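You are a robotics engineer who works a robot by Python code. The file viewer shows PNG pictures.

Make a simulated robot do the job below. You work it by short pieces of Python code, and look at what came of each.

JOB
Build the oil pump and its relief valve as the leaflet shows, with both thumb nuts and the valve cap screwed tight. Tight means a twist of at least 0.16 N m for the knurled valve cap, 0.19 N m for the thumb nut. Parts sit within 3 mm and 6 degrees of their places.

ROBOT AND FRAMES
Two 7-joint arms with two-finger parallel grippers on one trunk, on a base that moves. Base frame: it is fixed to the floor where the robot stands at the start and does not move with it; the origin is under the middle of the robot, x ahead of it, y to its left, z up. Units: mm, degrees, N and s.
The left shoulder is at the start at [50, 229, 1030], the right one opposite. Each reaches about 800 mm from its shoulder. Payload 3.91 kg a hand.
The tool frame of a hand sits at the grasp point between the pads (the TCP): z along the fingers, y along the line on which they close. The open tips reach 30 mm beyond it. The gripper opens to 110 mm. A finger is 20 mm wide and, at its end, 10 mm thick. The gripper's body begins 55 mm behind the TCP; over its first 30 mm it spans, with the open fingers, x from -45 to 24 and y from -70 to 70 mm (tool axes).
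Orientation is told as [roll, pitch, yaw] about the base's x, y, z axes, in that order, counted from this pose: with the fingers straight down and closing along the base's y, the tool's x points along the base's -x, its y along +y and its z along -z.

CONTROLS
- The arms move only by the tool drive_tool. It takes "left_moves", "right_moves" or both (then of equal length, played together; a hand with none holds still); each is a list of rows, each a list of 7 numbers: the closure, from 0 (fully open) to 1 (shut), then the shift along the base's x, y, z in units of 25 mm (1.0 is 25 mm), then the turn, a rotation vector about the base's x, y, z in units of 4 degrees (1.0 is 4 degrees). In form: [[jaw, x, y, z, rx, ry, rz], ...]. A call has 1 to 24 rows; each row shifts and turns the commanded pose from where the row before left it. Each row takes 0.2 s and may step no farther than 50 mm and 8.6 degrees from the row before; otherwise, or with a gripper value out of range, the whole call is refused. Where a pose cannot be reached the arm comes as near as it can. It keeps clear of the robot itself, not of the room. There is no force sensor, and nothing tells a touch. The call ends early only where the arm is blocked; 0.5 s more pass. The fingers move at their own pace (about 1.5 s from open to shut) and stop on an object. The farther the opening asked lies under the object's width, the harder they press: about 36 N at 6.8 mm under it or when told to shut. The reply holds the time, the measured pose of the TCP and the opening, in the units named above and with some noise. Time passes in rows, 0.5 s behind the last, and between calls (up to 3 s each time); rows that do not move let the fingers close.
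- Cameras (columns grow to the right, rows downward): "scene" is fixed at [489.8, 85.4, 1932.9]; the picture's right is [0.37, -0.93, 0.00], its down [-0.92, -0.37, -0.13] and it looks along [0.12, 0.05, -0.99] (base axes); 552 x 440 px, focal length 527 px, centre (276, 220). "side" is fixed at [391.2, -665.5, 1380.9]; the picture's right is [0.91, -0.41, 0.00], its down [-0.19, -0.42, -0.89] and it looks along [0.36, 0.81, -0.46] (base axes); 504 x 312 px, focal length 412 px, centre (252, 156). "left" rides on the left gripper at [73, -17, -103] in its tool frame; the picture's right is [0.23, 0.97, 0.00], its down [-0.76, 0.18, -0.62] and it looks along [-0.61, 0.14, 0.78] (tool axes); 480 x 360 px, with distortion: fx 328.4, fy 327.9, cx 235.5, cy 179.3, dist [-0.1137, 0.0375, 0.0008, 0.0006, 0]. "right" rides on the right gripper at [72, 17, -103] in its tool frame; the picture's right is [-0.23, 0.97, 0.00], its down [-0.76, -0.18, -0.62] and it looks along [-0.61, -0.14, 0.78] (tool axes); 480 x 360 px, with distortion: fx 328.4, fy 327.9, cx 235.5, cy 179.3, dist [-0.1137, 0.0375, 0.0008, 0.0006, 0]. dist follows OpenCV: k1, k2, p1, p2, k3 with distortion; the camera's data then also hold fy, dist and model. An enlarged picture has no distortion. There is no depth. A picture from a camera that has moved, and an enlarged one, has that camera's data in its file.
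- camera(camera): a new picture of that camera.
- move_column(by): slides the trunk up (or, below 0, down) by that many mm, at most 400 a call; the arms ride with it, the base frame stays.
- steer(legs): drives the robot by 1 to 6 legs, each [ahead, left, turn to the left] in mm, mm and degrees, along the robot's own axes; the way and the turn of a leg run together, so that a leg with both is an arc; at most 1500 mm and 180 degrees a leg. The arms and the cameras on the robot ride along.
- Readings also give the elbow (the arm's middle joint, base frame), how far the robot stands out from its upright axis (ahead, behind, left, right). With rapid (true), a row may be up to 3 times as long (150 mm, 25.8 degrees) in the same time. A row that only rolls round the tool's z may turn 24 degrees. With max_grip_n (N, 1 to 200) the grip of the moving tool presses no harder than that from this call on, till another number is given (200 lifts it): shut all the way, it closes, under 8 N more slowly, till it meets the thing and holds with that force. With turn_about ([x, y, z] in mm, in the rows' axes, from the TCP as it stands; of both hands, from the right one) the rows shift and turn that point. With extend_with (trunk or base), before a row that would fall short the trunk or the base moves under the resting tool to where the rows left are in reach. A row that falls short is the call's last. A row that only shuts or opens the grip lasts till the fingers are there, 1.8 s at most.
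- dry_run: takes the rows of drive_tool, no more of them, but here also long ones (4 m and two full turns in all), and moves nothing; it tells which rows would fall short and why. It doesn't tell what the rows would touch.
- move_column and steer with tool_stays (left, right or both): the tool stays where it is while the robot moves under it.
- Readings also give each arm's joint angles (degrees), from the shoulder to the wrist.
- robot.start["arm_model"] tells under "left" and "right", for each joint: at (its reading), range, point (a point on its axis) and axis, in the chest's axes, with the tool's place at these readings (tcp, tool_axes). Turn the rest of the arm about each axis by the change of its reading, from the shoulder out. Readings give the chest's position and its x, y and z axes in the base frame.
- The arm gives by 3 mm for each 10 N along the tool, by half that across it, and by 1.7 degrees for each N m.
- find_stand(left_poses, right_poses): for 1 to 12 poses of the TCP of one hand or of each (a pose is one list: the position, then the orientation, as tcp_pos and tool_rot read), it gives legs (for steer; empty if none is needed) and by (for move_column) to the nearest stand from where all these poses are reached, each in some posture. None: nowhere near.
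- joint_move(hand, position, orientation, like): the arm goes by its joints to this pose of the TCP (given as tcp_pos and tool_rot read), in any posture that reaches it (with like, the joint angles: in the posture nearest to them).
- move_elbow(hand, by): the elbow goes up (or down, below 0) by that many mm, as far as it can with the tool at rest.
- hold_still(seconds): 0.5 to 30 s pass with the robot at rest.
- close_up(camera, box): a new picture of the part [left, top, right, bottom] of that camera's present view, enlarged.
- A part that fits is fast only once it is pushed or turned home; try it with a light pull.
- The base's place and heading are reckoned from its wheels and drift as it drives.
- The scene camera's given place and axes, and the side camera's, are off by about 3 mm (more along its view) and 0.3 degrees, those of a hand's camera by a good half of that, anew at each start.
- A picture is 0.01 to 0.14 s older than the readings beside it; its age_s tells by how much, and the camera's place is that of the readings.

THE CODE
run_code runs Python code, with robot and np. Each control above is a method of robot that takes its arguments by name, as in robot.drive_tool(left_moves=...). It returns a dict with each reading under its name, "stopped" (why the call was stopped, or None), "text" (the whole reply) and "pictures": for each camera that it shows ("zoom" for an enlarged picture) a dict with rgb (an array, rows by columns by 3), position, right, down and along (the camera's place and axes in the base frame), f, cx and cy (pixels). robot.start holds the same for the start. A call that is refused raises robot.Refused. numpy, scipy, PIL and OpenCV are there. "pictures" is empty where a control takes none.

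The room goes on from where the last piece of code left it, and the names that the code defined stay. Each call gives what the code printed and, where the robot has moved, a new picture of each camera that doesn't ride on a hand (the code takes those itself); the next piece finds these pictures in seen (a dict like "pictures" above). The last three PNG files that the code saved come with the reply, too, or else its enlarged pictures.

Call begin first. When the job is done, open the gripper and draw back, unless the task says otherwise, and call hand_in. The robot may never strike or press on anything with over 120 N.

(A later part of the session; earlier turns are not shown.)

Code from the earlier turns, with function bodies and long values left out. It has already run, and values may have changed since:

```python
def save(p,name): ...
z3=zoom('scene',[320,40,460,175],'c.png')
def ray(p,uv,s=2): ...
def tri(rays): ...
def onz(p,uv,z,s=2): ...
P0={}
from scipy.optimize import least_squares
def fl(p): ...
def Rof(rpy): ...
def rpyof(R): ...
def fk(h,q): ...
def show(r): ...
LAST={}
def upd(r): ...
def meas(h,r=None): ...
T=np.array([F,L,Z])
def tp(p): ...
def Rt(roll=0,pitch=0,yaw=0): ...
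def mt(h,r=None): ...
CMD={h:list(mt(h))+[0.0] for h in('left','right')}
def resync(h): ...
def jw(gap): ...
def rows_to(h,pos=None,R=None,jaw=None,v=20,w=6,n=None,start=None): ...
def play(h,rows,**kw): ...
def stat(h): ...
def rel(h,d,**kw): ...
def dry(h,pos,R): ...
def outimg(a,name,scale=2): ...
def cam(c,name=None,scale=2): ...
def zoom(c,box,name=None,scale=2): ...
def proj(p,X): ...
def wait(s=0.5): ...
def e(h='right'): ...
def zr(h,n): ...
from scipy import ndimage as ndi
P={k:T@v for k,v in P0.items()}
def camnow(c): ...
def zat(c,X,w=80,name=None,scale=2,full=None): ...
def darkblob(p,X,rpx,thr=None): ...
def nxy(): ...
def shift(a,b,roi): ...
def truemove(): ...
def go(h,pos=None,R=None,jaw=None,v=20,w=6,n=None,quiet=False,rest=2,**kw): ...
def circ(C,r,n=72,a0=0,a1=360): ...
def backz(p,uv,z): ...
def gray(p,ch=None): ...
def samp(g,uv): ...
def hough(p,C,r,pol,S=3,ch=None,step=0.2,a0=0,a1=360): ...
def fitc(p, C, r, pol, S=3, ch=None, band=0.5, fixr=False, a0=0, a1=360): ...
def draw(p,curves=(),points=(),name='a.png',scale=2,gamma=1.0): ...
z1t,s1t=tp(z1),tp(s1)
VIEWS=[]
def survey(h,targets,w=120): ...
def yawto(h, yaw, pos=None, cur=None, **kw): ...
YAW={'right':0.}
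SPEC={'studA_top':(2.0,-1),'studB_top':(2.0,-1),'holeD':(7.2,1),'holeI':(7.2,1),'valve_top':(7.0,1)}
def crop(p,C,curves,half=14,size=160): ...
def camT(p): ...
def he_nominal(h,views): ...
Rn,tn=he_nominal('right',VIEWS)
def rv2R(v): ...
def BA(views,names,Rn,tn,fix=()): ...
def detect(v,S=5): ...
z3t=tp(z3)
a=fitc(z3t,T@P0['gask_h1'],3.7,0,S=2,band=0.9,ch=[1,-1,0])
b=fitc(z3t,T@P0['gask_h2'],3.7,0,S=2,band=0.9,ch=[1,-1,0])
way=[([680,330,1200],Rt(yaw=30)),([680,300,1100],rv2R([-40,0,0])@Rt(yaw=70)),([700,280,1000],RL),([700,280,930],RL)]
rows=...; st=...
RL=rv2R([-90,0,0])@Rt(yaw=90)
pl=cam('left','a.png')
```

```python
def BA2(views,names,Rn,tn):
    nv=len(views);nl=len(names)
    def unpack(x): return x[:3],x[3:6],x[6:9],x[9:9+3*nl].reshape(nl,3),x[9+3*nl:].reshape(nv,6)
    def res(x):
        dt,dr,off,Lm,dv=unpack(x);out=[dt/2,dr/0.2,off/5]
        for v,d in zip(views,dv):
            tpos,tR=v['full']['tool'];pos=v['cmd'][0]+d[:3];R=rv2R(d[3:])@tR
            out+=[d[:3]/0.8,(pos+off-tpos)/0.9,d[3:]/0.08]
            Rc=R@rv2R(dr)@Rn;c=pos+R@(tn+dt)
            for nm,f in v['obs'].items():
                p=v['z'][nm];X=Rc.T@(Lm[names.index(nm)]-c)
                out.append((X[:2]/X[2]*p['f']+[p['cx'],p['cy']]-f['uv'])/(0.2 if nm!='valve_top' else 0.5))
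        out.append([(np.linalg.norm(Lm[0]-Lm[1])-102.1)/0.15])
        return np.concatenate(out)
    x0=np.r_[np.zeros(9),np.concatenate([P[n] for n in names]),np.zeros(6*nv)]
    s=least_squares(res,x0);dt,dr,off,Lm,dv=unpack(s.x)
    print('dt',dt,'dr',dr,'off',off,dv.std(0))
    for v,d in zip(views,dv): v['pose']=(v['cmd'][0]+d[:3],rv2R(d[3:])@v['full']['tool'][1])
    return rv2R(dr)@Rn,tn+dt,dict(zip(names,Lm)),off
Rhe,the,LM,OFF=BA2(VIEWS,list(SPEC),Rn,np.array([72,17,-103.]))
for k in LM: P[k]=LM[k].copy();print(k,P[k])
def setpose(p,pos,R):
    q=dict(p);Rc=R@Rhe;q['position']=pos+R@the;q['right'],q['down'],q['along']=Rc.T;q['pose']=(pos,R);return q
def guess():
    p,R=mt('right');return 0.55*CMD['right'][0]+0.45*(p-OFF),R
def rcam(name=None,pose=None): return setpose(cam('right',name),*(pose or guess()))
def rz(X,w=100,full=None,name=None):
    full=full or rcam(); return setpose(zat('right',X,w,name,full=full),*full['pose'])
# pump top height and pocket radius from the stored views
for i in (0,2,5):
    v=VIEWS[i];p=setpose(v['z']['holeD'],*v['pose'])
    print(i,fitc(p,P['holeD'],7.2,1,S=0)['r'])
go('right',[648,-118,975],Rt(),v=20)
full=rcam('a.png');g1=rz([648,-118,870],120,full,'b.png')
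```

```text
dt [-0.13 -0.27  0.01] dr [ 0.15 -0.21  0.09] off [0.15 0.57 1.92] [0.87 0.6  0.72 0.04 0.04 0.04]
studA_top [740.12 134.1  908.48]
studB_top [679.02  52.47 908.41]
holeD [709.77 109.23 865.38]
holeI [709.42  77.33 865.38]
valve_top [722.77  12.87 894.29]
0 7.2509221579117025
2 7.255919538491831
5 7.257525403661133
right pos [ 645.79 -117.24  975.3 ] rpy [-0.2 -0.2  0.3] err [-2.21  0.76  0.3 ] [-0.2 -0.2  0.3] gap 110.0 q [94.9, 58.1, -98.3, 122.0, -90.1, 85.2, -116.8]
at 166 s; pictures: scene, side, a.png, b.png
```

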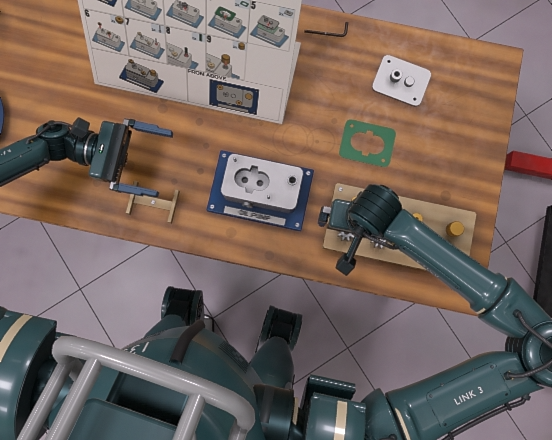

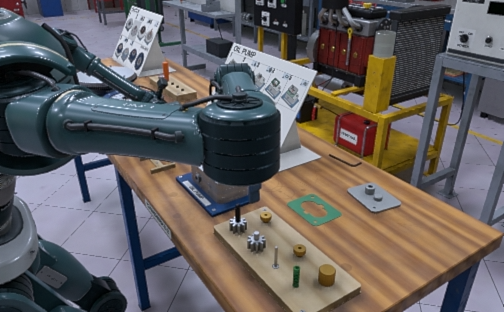

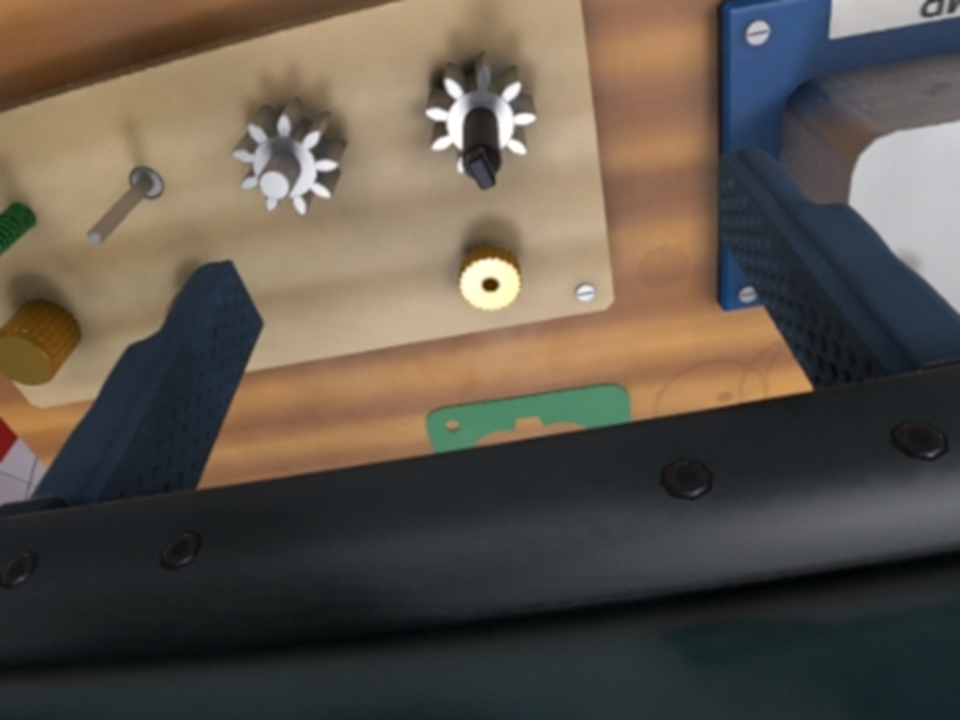

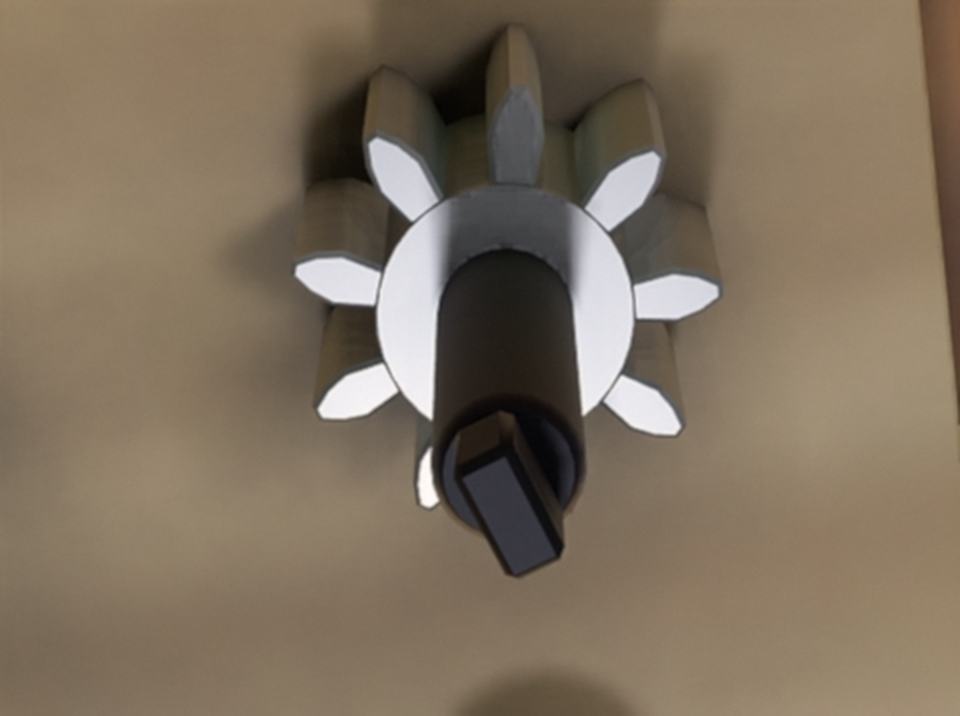

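```python
q=zoom('scene',[190,62,282,135],'a.png')
f=fitc(g1,[648,-118,858.5],11.7,-1,S=4,band=0.7);print(f)
gc=f['C']
for uv in [(515,88),(660,153),(720,290),(680,432),(319,415),(296,270),(372,138)]:
    X=onz(g1,uv,858.5)-gc;print(np.linalg.norm(X[:2]),np.degrees(np.arctan2(X[1],X[0])))
for zt in (899,901,903):
    cs=np.array([onz(g1,uv,zt) for uv in [(463,477),(506,456),(558,554),(515,574)]]);print(zt,cs.mean(0),cs[2]-cs[1],cs[3]-cs[0])
print(onz(g1,(513,27),838.5)-gc)
q=zoom('side',[218,200,302,252],'b.png')
```

```text
{'C': array([ 648.61, -115.82,  858.5 ]), 'r': np.float64(11.165842135190594), 'uv': array([252.19, 158.76]), 'inl': 0.6666666666666666, 'sc': np.float64(12.628328401400271)}
18.84315816254116 164.98826401377295
18.845067335388055 123.87656688746985
18.813707179166393 84.45918380464704
18.865100380605025 44.40018859912092
18.662085369229636 -75.08805929428426
18.463470669041676 -115.53727776305948
18.627817313416084 -155.9399176355669
899 [ 649.41 -115.8   899.  ] [8.32 2.2  0.  ] [8.31 2.14 0.  ]
901 [ 648.57 -115.64  901.  ] [8.23 2.18 0.  ] [8.22 2.12 0.  ]
903 [ 647.73 -115.47  903.  ] [8.14 2.15 0.  ] [8.13 2.1  0.  ]
[-18.11   4.89 -20.  ]
at 166 s; pictures: a.png, b.png
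```

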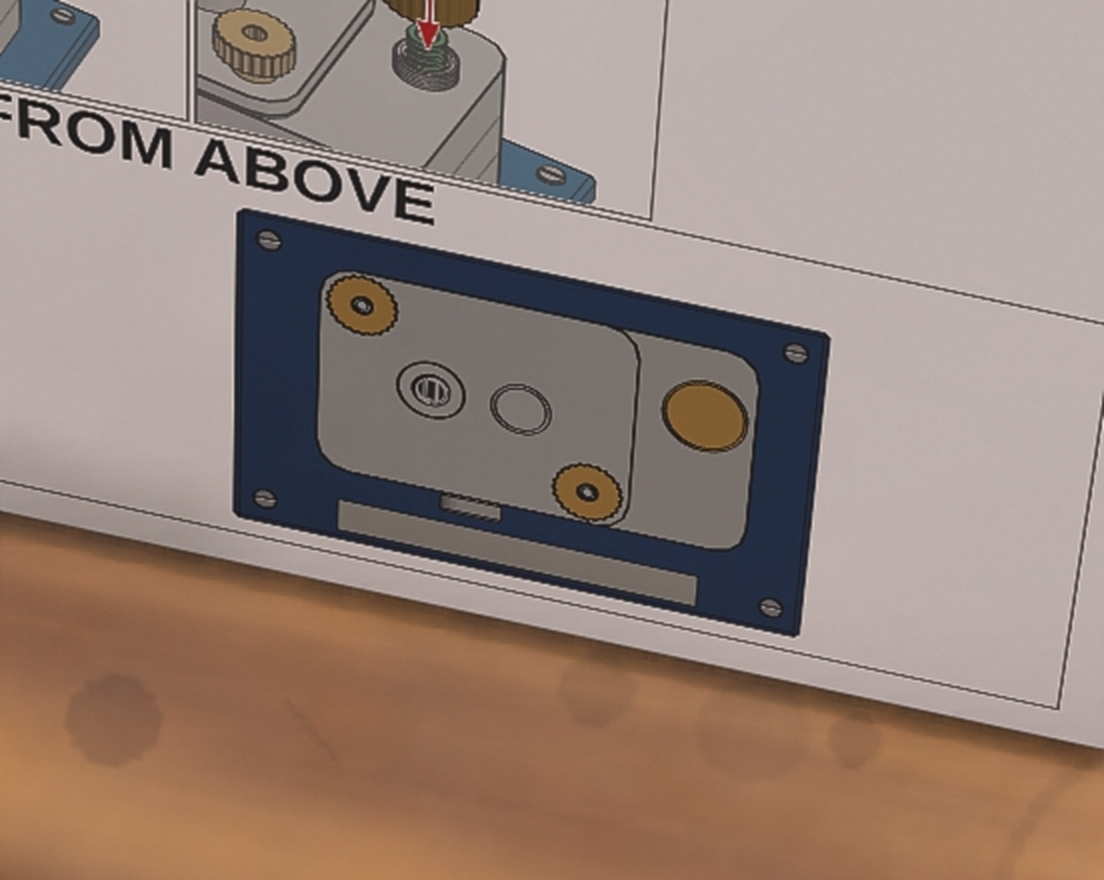

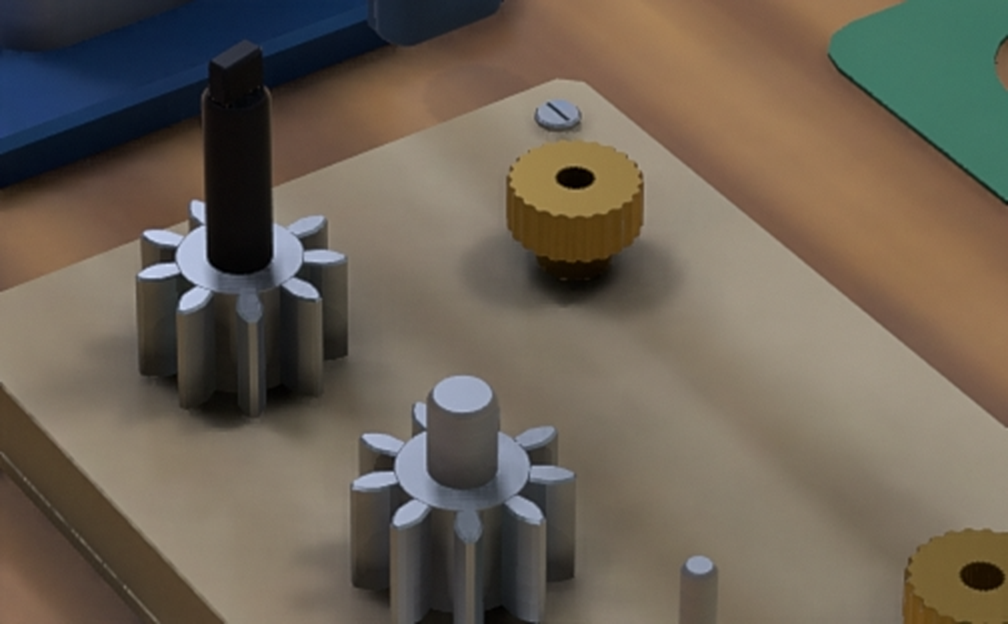

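```python
def unit(v): v=np.array(v,float); return v/np.linalg.norm(v)
def e_sil(p,C,r,z0,z1,ax=(0,0,1),n=14,sides=(-1,1)):
    ax=unit(ax);C=np.array(C,float);v=C-p['position'];v=v-ax*(v@ax);D=np.linalg.norm(v);v/=D;s=np.cross(ax,v)
    pts=[];
    for sg in sides:
        o=r*(sg*s*np.sqrt(1-(r/D)**2)-v*r/D); pts.append(C+o+np.linspace(z0,z1,n)[:,None]*ax)
    pts=np.vstack(pts);return pts,np.tile(ax,(len(pts),1))
def e_circ(C,r,a0=0,a1=360,n=36,R=np.eye(3)):
    a=np.radians(np.linspace(a0,a1,n,endpoint=(a1-a0)<360))
    return np.array(C,float)+(r*np.stack([np.cos(a),np.sin(a),0*a],1))@R.T,np.stack([-np.sin(a),np.cos(a),0*a],1)@R.T
def e_line(A,B,n=12):
    A=np.array(A,float);B=np.array(B,float);return A+np.linspace(0,1,n)[:,None]*(B-A),np.tile(unit(B-A),(n,1))
def cat(*es): return np.vstack([e[0] for e in es]),np.vstack([e[1] for e in es])
def findedges(p,pts,tan,K):
    uv=np.atleast_2d(proj(p,pts));t=np.atleast_2d(proj(p,pts+0.05*tan))-uv;t/=np.linalg.norm(t,axis=1)[:,None]+1e-12;nr=np.stack([-t[:,1],t[:,0]],1)
    if '_g' not in p: p['_g']=[ndi.gaussian_filter(np.sqrt(p['rgb'][...,c].astype(float)+8)*22,0.8) for c in range(3)]
    s=np.arange(-K,K+.01,0.25);G=0
    for g in p['_g']:
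        pr=sum(samp(g,uv[:,None]+s[None,:,None]*nr[:,None]+k*t[:,None]) for k in(-1.5,0,1.5))/3
        G=G+np.gradient(pr,axis=1)**2
    G=np.sqrt(G)*4;k=(G*np.exp(-0.5*(s/K)**2)).argmax(1);w=G[np.arange(len(k)),k]
    H,W=p['rgb'].shape[:2];ok=(k>0)&(k<len(s)-1)&(w>2.5)&(uv[:,0]>2)&(uv[:,0]<W-3)&(uv[:,1]>2)&(uv[:,1]<H-3)
    return uv+s[k][:,None]*nr,nr,ok
def efit(model,x0,sig,Ks=(10,5,2.5,2),verbose=True):
    # model(x) -> list of (picture, (pts,tangents)); pictures may depend on x
    x=np.array(x0,float);x0=x.copy();sig=np.array(sig,float)
    for K in Ks:
        E=[findedges(p,*e,K) for p,e in model(x)]
        def res(y):
            return np.concatenate([(((np.atleast_2d(proj(p,e[0]))-q)*nr).sum(1))[ok] for (p,e),(q,nr,ok) in zip(model(y),E)]+[0.5*(y-x0)/sig])
        s=least_squares(res,x,loss='cauchy',f_scale=max(0.4,K/6));x=s.x
    r=res(x)[:-len(x)];N=sum(len(e[2]) for e in E)
    if verbose: print('  fit',x,'inl %d/%d'%((np.abs(r)<0.8).sum(),N))
    return x
def movecam(p,d):
    q=dict(p);R=rv2R(d[3:6]);q['position']=p['position']+d[:3]
    for k in('right','down','along'): q[k]=R@p[k]
    return q
def likecam(p,ref):
    q=dict(p)
    for k in('position','right','down','along'): q[k]=ref[k]
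    return q
pl=cam('left');LREF=pl
def lz(X,w=100,name=None): return likecam(zat('left',X,w,name,full=LREF),LREF)
qa,qb,qv=lz(P['studA_top']-[0,0,10],80),lz(P['studB_top']-[0,0,10],80),lz(P['valve_top'],80)
ims=[draw(q_,[e_sil(q_,P[n],3,-20,-2)[0],circ(P[n],2,24)],name=None,scale=2) for q_,n in((qa,'studA_top'),(qb,'studB_top'))]
outimg(ims[0],'a.png',1);outimg(ims[1],'b.png',1);draw(qv,[circ(P['valve_top'],6.8),circ(P['valve_top']+[0,0,1],8),circ(P['valve_top']+[0,0,1],9.5)],name='c.png')
```

```text
at 166 s; pictures: a.png, b.png, c.png
```

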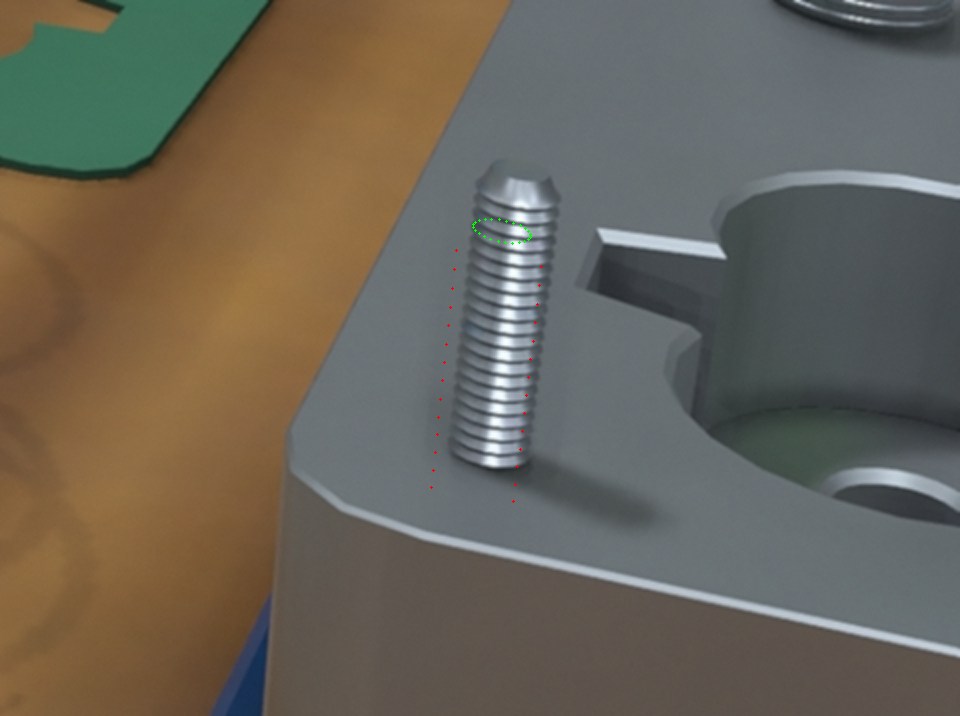

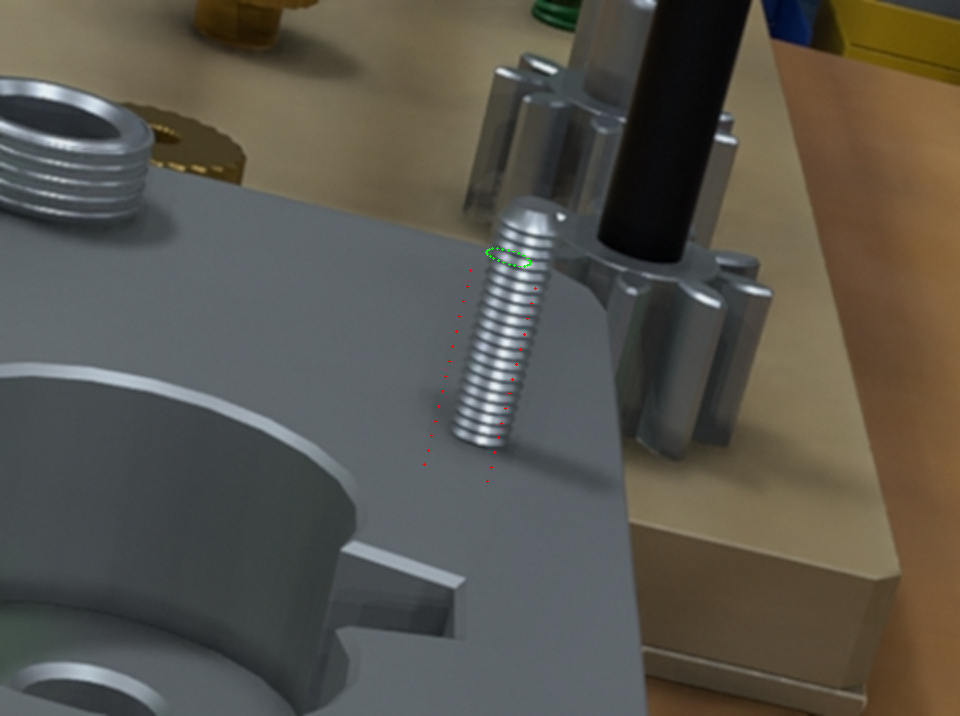

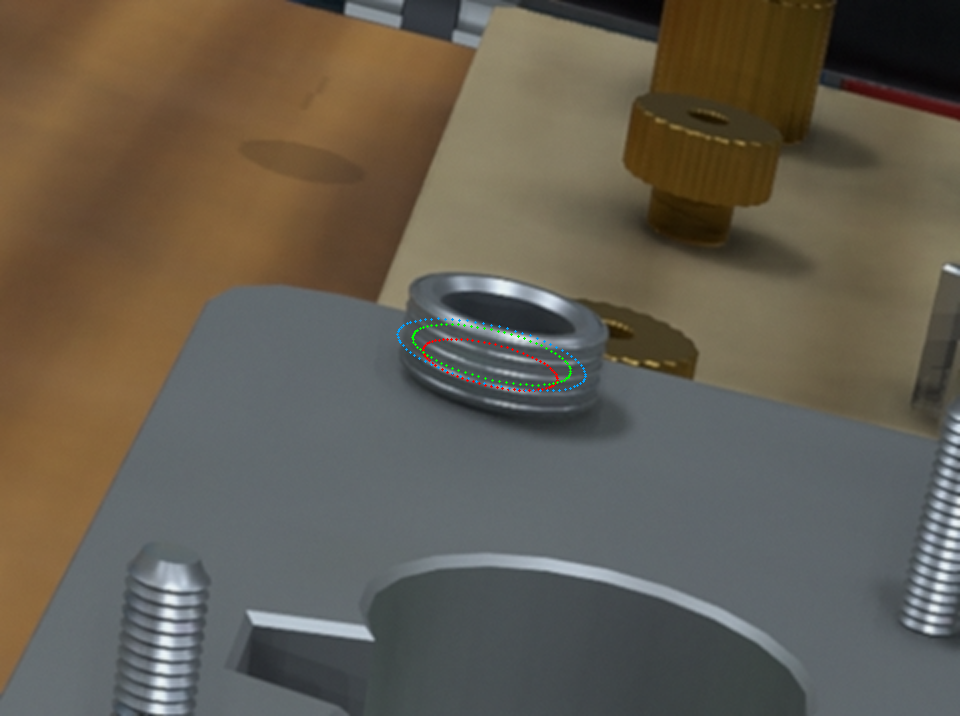

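```python
def r0(d):
    return np.concatenate([proj(movecam(qa,d),P['studA_top'])-np.array([518,170])/2+.25,proj(movecam(qb,d),P['studB_top'])-np.array([532,206])/2+.25,proj(movecam(qv,d),P['valve_top']+[0,0,1.2])-np.array([509,308])/2+.25,d[:3]/4,d[3:]/0.2])
s=least_squares(r0,np.zeros(6));print(s.x,r0(s.x));d0=s.x
def lmodel(x):
    a,b,v=[movecam(q_,x[:6]) for q_ in(qa,qb,qv)]
    return [(a,cat(e_sil(a,P['studA_top'],x[6],-19,-2.5),e_circ(P['studA_top'],2,200,340,8))),(b,cat(e_sil(b,P['studB_top'],x[6],-19,-2.5),e_circ(P['studB_top'],2,200,340,8))),
            (v,cat(e_sil(v,P['valve_top'],x[7],-6,0),e_circ(P['valve_top'],6.8,200,340,14)))]
x=efit(lmodel,np.r_[d0,3,10],[2,2,2,.2,.2,.2,.2,.5],Ks=(4,3,2))
ims=[draw(p_,[e_[0]],name=None,scale=2)[100:520,300:700] for p_,e_ in lmodel(x)];outimg(np.hstack(ims),'a.png',1)
LREF=movecam(pl,x[:6]);print(LREF['position'])
a=movecam(qa,x[:6]);b=movecam(qb,x[:6])
def zon(p,uv,X,s=2):
    o,d=ray(p,uv,s);t=((np.array(X)-o)[:2]@d[:2])/(d[:2]@d[:2]);return o+t*d
print(zon(a,(488,469),P['studA_top']+[0,3,0]),zon(b,(480,448),P['studB_top']+[0,3,0]))
```

```text
[ 0.28 -1.05 -4.91  0.   -0.09  0.08] [ 0.17  0.01 -0.16  0.43 -0.08 -0.47  0.07 -0.26 -1.23  0.   -0.45  0.38]
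  fit [ 0.68 -1.97 -4.99  0.07 -0.16  0.    2.88  9.94] inl 107/114
[ 712.95  392.57 1004.41]
[739.64 137.05 887.61] [678.77  55.5  887.29]
at 166 s; pictures: a.png
```

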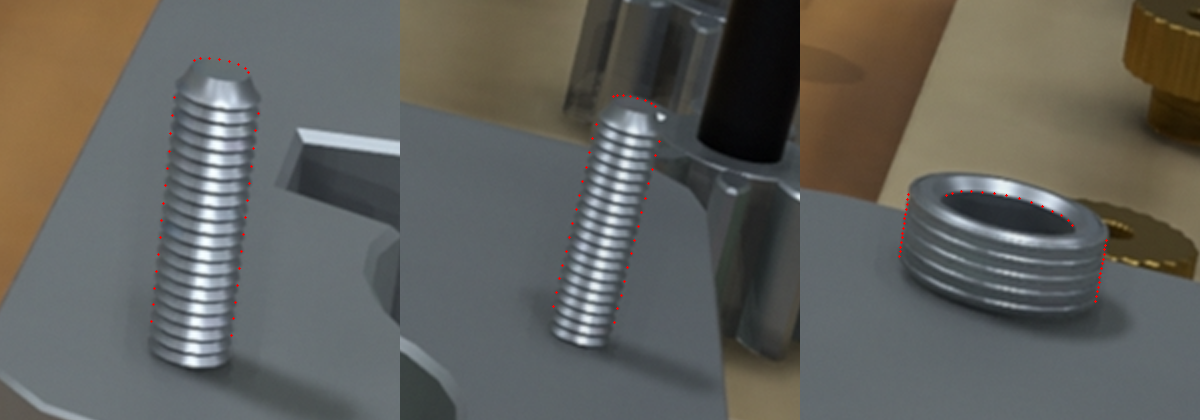

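```python
ZT=887.4
go('right',[648.6,-115.7,950],Rt(yaw=14.5),jaw=jw(36),v=10,rest=4);YAW['right']=14.5
go('right',[648.6,-115.7,902],v=8)
full=rcam('a.png');g2=rz([648.6,-115.7,875],130,full,'b.png')
f=fitc(g2,[648.6,-115.8,858.5],11.2,-1,S=3,band=0.5);print(f,full['pose'][0])
q=zoom('side',[200,185,284,237],'c.png')
```

```text
right pos [ 647.26 -116.37  949.6 ] rpy [ 0.  -0.1 14.5] err [-1.34 -0.67 -0.4 ] [ 0.03 -0.1   0.  ] gap 36.4 q [91.7, 57.4, -99.7, 121.2, -93.6, 82.5, -130.6]
right pos [ 647.39 -114.37  902.4 ] rpy [ 0.  -0.1 14.5] err [-1.21  1.33  0.4 ] [ 0.03 -0.1   0.  ] gap 36.4 q [85.7, 55.5, -103.0, 118.8, -100.4, 76.9, -129.8]
{'C': array([ 647.83, -117.12,  858.5 ]), 'r': np.float64(11.233823079883395), 'uv': array([230.83, 115.45]), 'inl': 0.6388888888888888, 'sc': np.float64(21.7030265844394)} [ 647.99 -115.36  901.32]
at 169 s; pictures: scene, side, a.png, b.png, c.png
```

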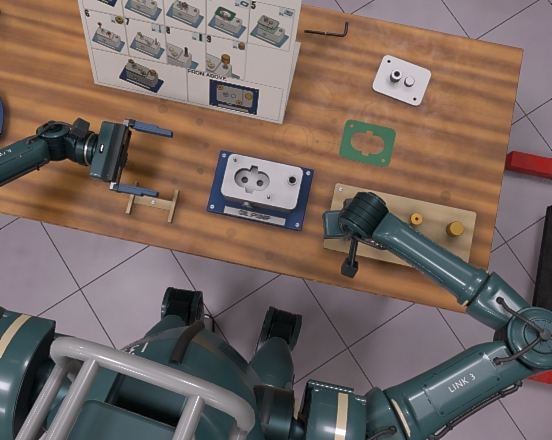

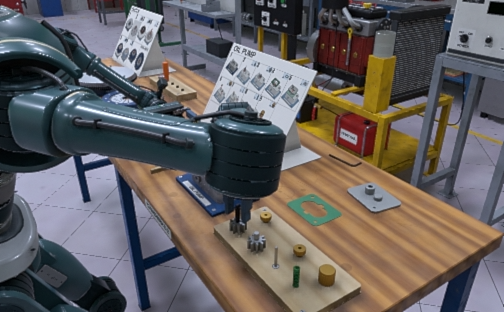

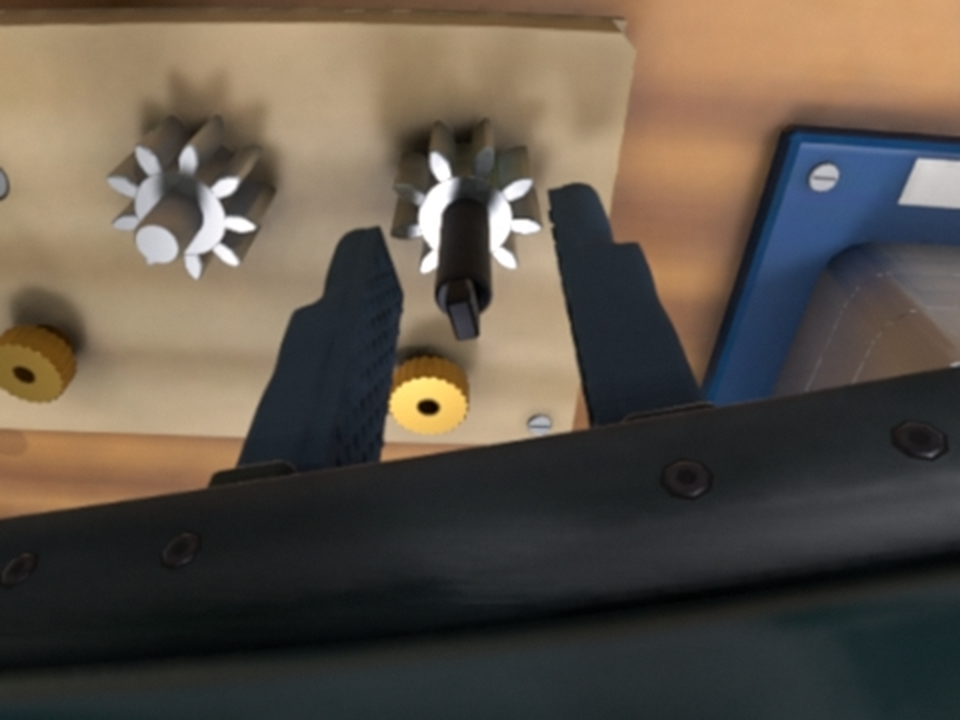

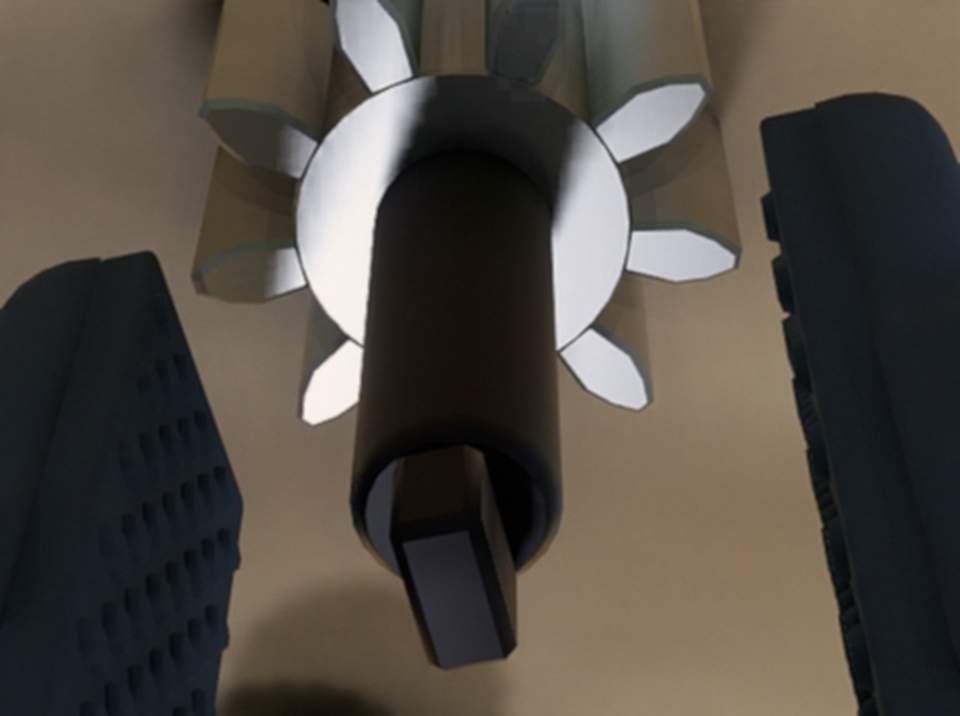

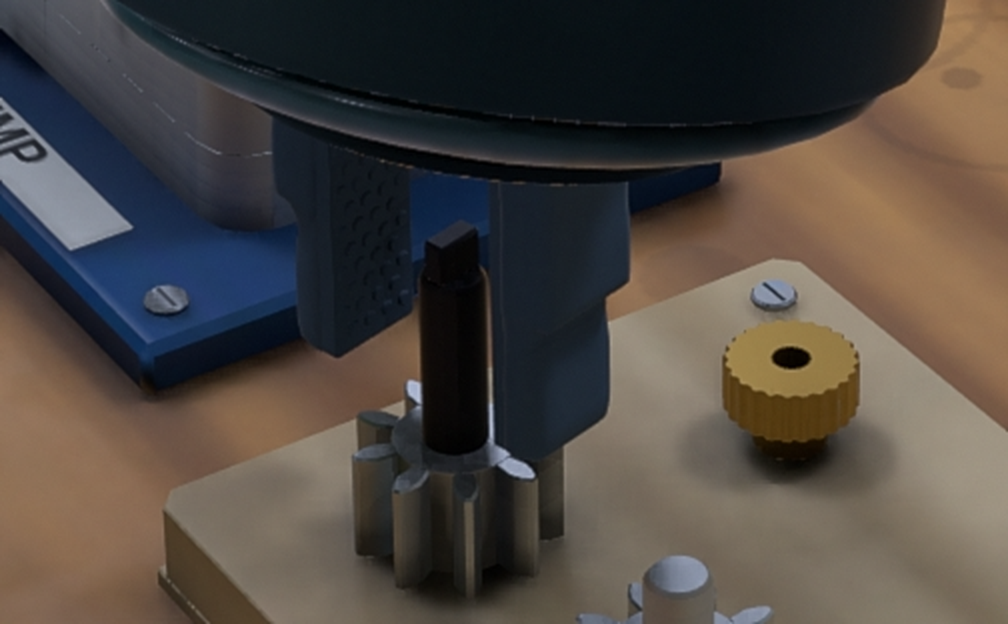

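```python
def totool(p,X): pos,R=p['pose'];return (np.array(X)-pos)@R
def tooluv(p,uv,zt,s=2):
    o,d=ray(p,uv,s);pos,R=p['pose'];o=R.T@(o-pos);d=R.T@d;return o+d*(zt-o[2])/d[2]
for uv in [(762,120),(152,251),(243,505)]: print(tooluv(g2,uv,30))
print('gear in tool',totool(g2,f['C']))
rel('right',[0.3,-1.6,0])
g2=rz([648.6,-115.7,875],130);f=fitc(g2,[648,-117,858.5],11.2,-1,S=3,band=0.5);print('gear in tool',totool(g2,f['C']),f['r'])
```

```text
[ 9.92 19.15 30.  ]
[  9.97 -19.11  30.  ]
[ -9.34 -19.05  30.  ]
gear in tool [ 0.67 -1.66 42.81]
right pos [ 649.39 -116.94  903.2 ] rpy [ 0.  -0.1 14.5] err [0.49 0.36 1.2 ] [ 0.03 -0.1   0.  ] gap 36.4 q [85.8, 55.9, -103.0, 118.7, -100.3, 76.8, -130.3]
gear in tool [ 0.43  0.91 43.18] 11.244244170771841
at 170 s; pictures: scene, side, 554_zoom.png
```

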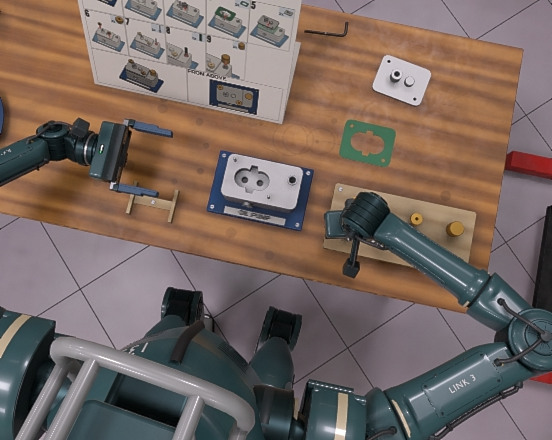

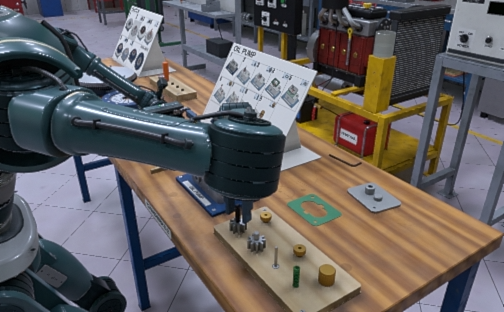

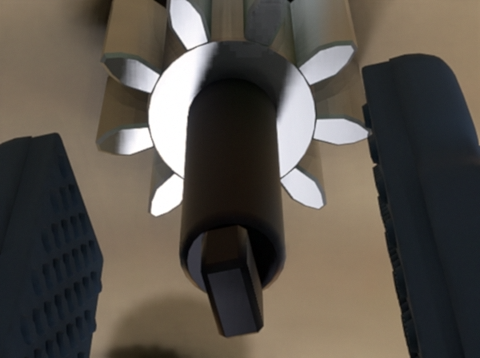

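```python
def grip(h,jaw,n=None,rest=2):
    kw={} if n is None else dict(max_grip_n=n)
    play(h,[[jaw,0,0,0,0,0,0]],**kw); play(h,zr(h,rest)); print('gap',LAST[h+'_finger_gap'])
rel('right',[-0.1,0.5,0],quiet=True)
grip('right',1.0,25,rest=4)
g2=rz([648.6,-115.7,875],130);f=fitc(g2,[648,-117,858.5],11.2,-1,S=3,band=0.5);print('gear in tool',totool(g2,f['C']),f['r'])
rel('right',[0,0,20],v=3)
rel('right',[0,0,25],v=8)
full=rcam('a.png')
q=zoom('side',[200,175,284,227],'c.png')
```

```text
gap 10.9
gear in tool [ 1.7  -0.37 43.31] 11.129584429569235
right pos [ 648.62 -117.31  923.3 ] rpy [ 0.  -0.1 14.5] err [-0.18 -0.51  1.3 ] [ 0.03 -0.1   0.  ] gap 10.9 q [87.7, 56.7, -101.4, 119.8, -97.9, 79.2, -130.6]
right pos [ 648.6 -116.8  948.8] rpy [-0.1  0.  14.3] err [-0.2 -0.   1.8] [-0.1  -0.02 -0.2 ] gap 10.9 q [90.3, 57.4, -99.3, 120.8, -94.6, 82.2, -130.8]
at 176 s; pictures: scene, side, a.png, c.png
```

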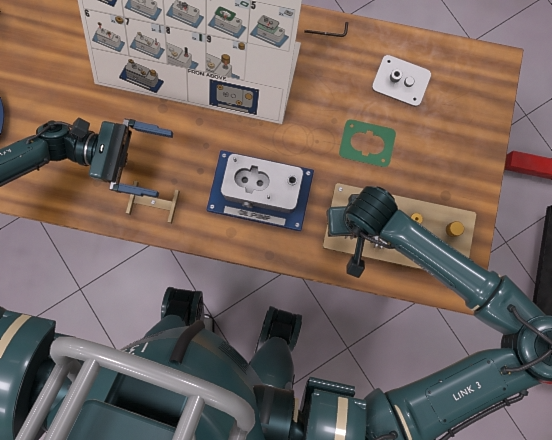

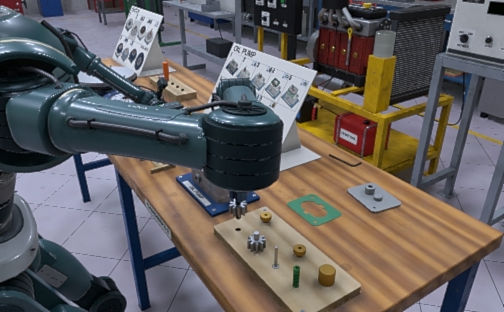

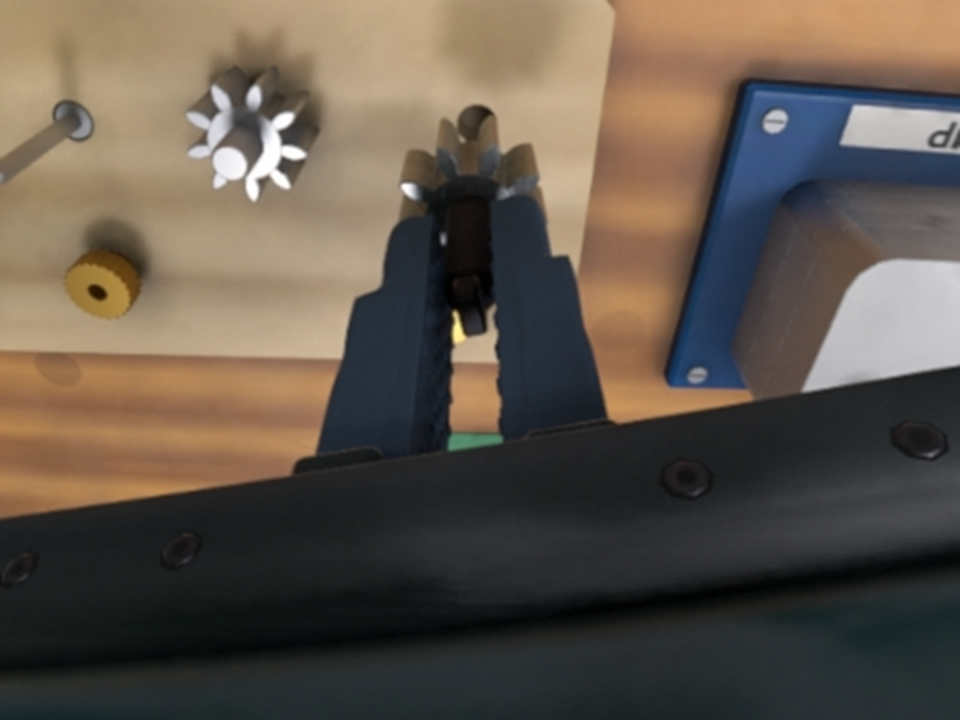

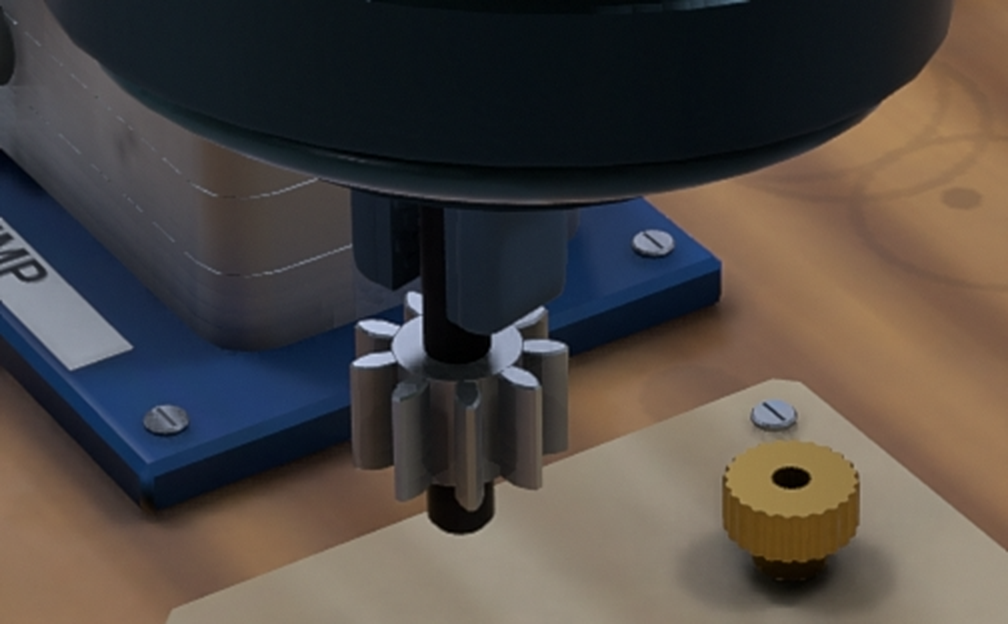

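```python
go('right',[648.6,-116,1005],v=15,quiet=True)
go('right',[P['holeD'][0]+1.5,P['holeD'][1],1005],Rt(yaw=0.4),v=20);YAW['right']=0.4
go('right',[P['holeD'][0]+1.5,P['holeD'][1],970],v=8)
def rloc(names=('studA_top','studB_top','holeD','holeI','valve_top'),S=3,verbose=True):
    # true pose of the right tool from pump landmarks
    pos,R=guess();full=rcam(pose=(pos,R));obs=[]
    for nm in names:
        u=proj(full,P[nm])
        if not(8<u[0]<472 and 8<u[1]<205): continue
        p=rz(P[nm],90,full);r,pol=SPEC[nm];f=fitc(p,P[nm],r,pol,S=S,band=0.4)
        if f is None or f['inl']<0.55 or abs(f['r']-r)>0.25: continue
        obs.append((nm,p,f['uv']))
    def res(x): return np.concatenate([(proj(setpose(p,pos+x[:3],rv2R(x[3:])@R),P[nm])-uv)/(0.3 if nm!='valve_top' else 0.6) for nm,p,uv in obs]+[x[:3]/0.8,x[3:]/0.08])
    s=least_squares(res,np.zeros(6));pose=(pos+s.x[:3],rv2R(s.x[3:])@R)
    if verbose: print('rloc',[o[0] for o in obs],'pos',pose[0],'vs cmd',pose[0]-CMD['right'][0],'cost %.1f'%s.cost)
    return setpose(full,*pose)
def lreg(names=('studA_top','studB_top','valve_top'),zr_=(-19,-2.5)):
    global LREF
    qs={n:lz(P[n]-[0,0,8 if 'stud' in n else 0],80) for n in names}
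    def model(x):
        out=[]
        for n,q_ in qs.items():
            a=movecam(q_,x)
            out.append((a,cat(e_sil(a,P[n],2.88,*zr_),e_circ(P[n],2,200,340,8)) if 'stud' in n else cat(e_sil(a,P[n],9.94,-6,0),e_circ(P[n],6.8,200,340,14))))
        return out
    x=efit(model,np.zeros(6),[1,.5,1,.05,.05,.05],Ks=(8,4,2))
    LREF=movecam(LREF,x)
full=rloc();outimg(full['rgb'],'a.png')
lreg()
q=lz([709.8,109.2,915],130,'b.png')
```

```text
right pos [ 708.83  109.73 1006.6 ] rpy [ 0.1 -0.1  0.6] err [-2.45  0.5   1.6 ] [ 0.1 -0.1  0.2] gap 10.9 q [94.5, 13.8, -93.8, 90.9, -85.9, 87.2, -104.0]
right pos [711.5  109.38 971.9 ] rpy [ 0.  -0.2  0.7] err [0.23 0.14 1.9 ] [ 0.  -0.2  0.3] gap 10.9 q [92.0, 13.5, -95.5, 90.4, -88.3, 84.9, -104.1]
rloc ['studA_top', 'studB_top', 'holeD', 'holeI', 'valve_top'] pos [711.49 108.78 970.58] vs cmd [ 0.22 -0.45  0.58] cost 1.8
  fit [-0.56 -0.12  0.15 -0.02  0.01  0.03] inl 90/114
at 182 s; pictures: scene, side, a.png, b.png
```

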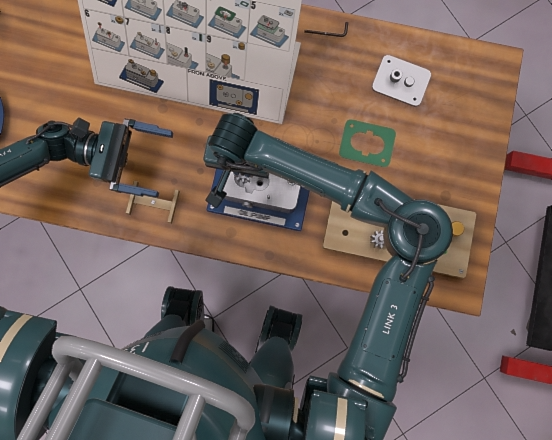

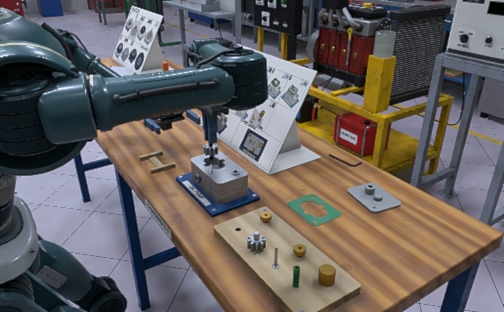

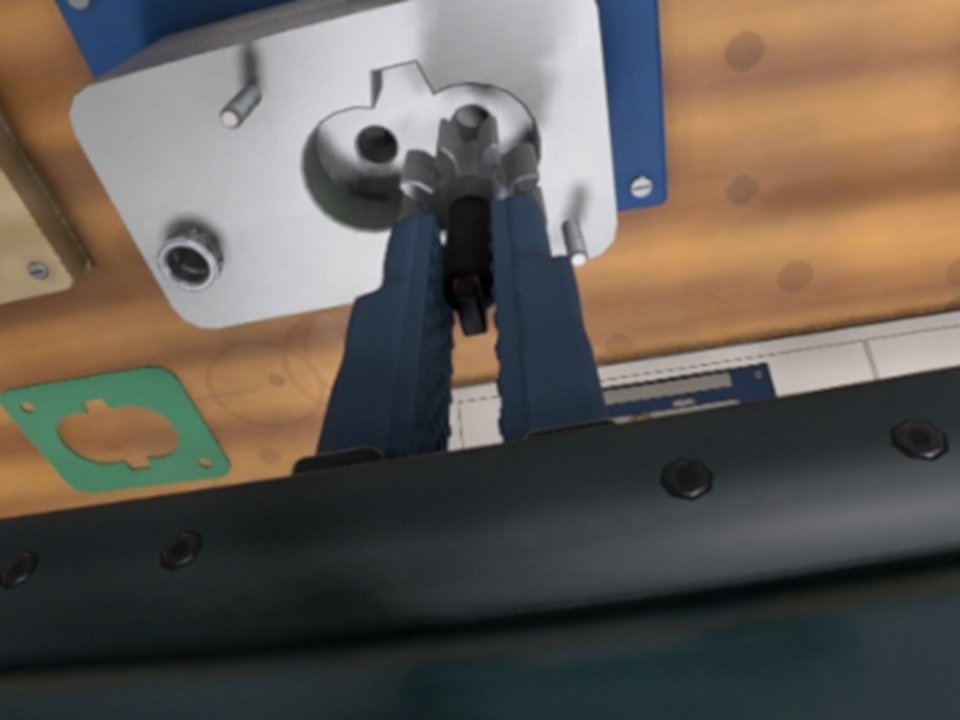

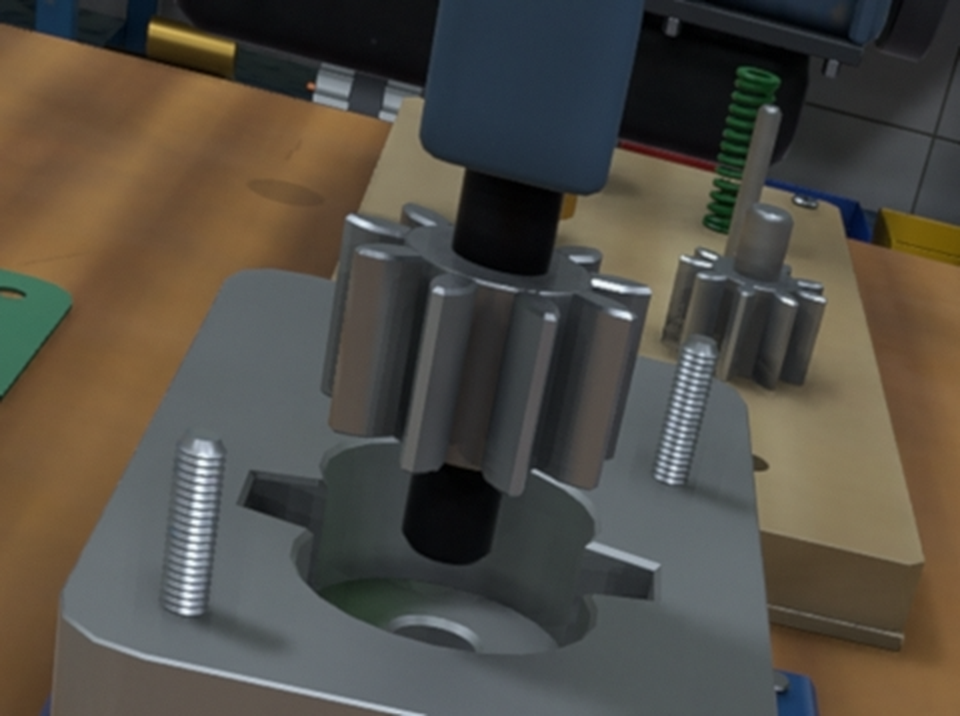

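```python
tp_,tR=full['pose']
def m(x):
    C=np.array([x[0],tp_[1]-0.1,895]);ax=[x[1],0,1]
    return [(q,cat(e_sil(q,C,x[2],0.5,5,ax),e_sil(q,C,x[2],33,40,ax)))]
x=efit(m,[709.8,0,6],[2,.05,.3]);draw(q,[m(x)[0][1][0],circ(P['holeI'],7.25),circ([*P['holeD'][:2],ZT],20.5),circ([*P['holeI'][:2],ZT],20.5)],name='a.png')
print('stub end',zon(q,(448,562),[x[0],tp_[1]+5,0]),'gear top',zon(q,(500,274),[x[0],tp_[1]+6,0]),'tip',zon(q,(510,182),[x[0],tp_[1]+14,0]))
for i in (0,2,5):
    v=VIEWS[i];p=setpose(v['z']['holeI'],*v['pose'])
    f=fitc(p,[*P['holeI'][:2],ZT],20.6,1,S=0,band=1.2,a0=130,a1=410);print(f)
```

```text
fit [710.74  -0.01   5.79] inl 56/56
stub end [709.88 113.79 891.83] gear top [710.03 114.79 927.88] tip [710.85 122.78 939.89]
{'C': array([709.42,  77.31, 887.4 ]), 'r': np.float64(20.190401913677903), 'uv': array([236.37, 247.64]), 'inl': 0.625, 'sc': 0}
{'C': array([709.44,  77.3 , 887.4 ]), 'r': np.float64(20.20952175889807), 'uv': array([261.52, 237.5 ]), 'inl': 0.4027777777777778, 'sc': 0}
{'C': array([709.42,  77.31, 887.4 ]), 'r': np.float64(20.19081448092262), 'uv': array([246.61, 202.47]), 'inl': 0.625, 'sc': 0}
at 182 s; pictures: a.png
```

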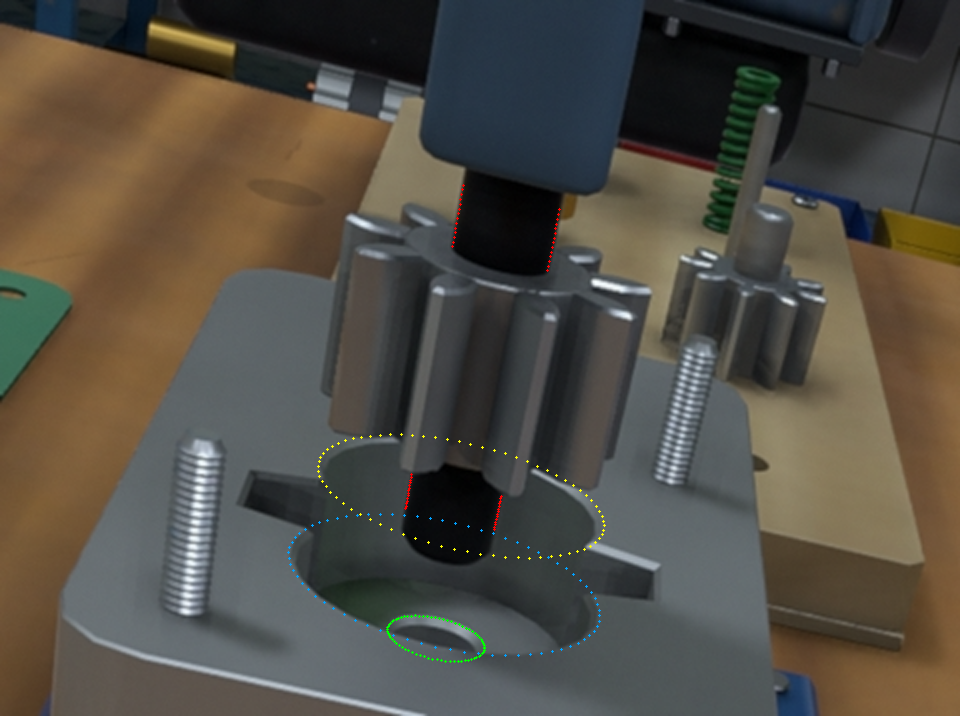

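```python
rel('right',[-0.9,0.3,-14],v=4,quiet=True)
full=rloc(('studA_top','studB_top','valve_top','holeI'))
tp_=full['pose'][0]
def shaft():
    q=lz([709.8,109.2,tp_[2]-55],130);zt=tp_[2]
    def m(x): return [(q,e_sil(q,[x[0],tp_[1],zt],x[1],-42,-35))]
    x=efit(m,[709.8,5.8],[2,.1]);return q
q=shaft();outimg(q['rgb'],'a.png')
```

```text
rloc ['studA_top', 'studB_top', 'valve_top', 'holeI'] pos [709.93 108.98 955.55] vs cmd [-0.44 -0.55 -0.45] cost 0.5
  fit [708.86   5.81] inl 28/28
at 184 s; pictures: scene, side, a.png
```

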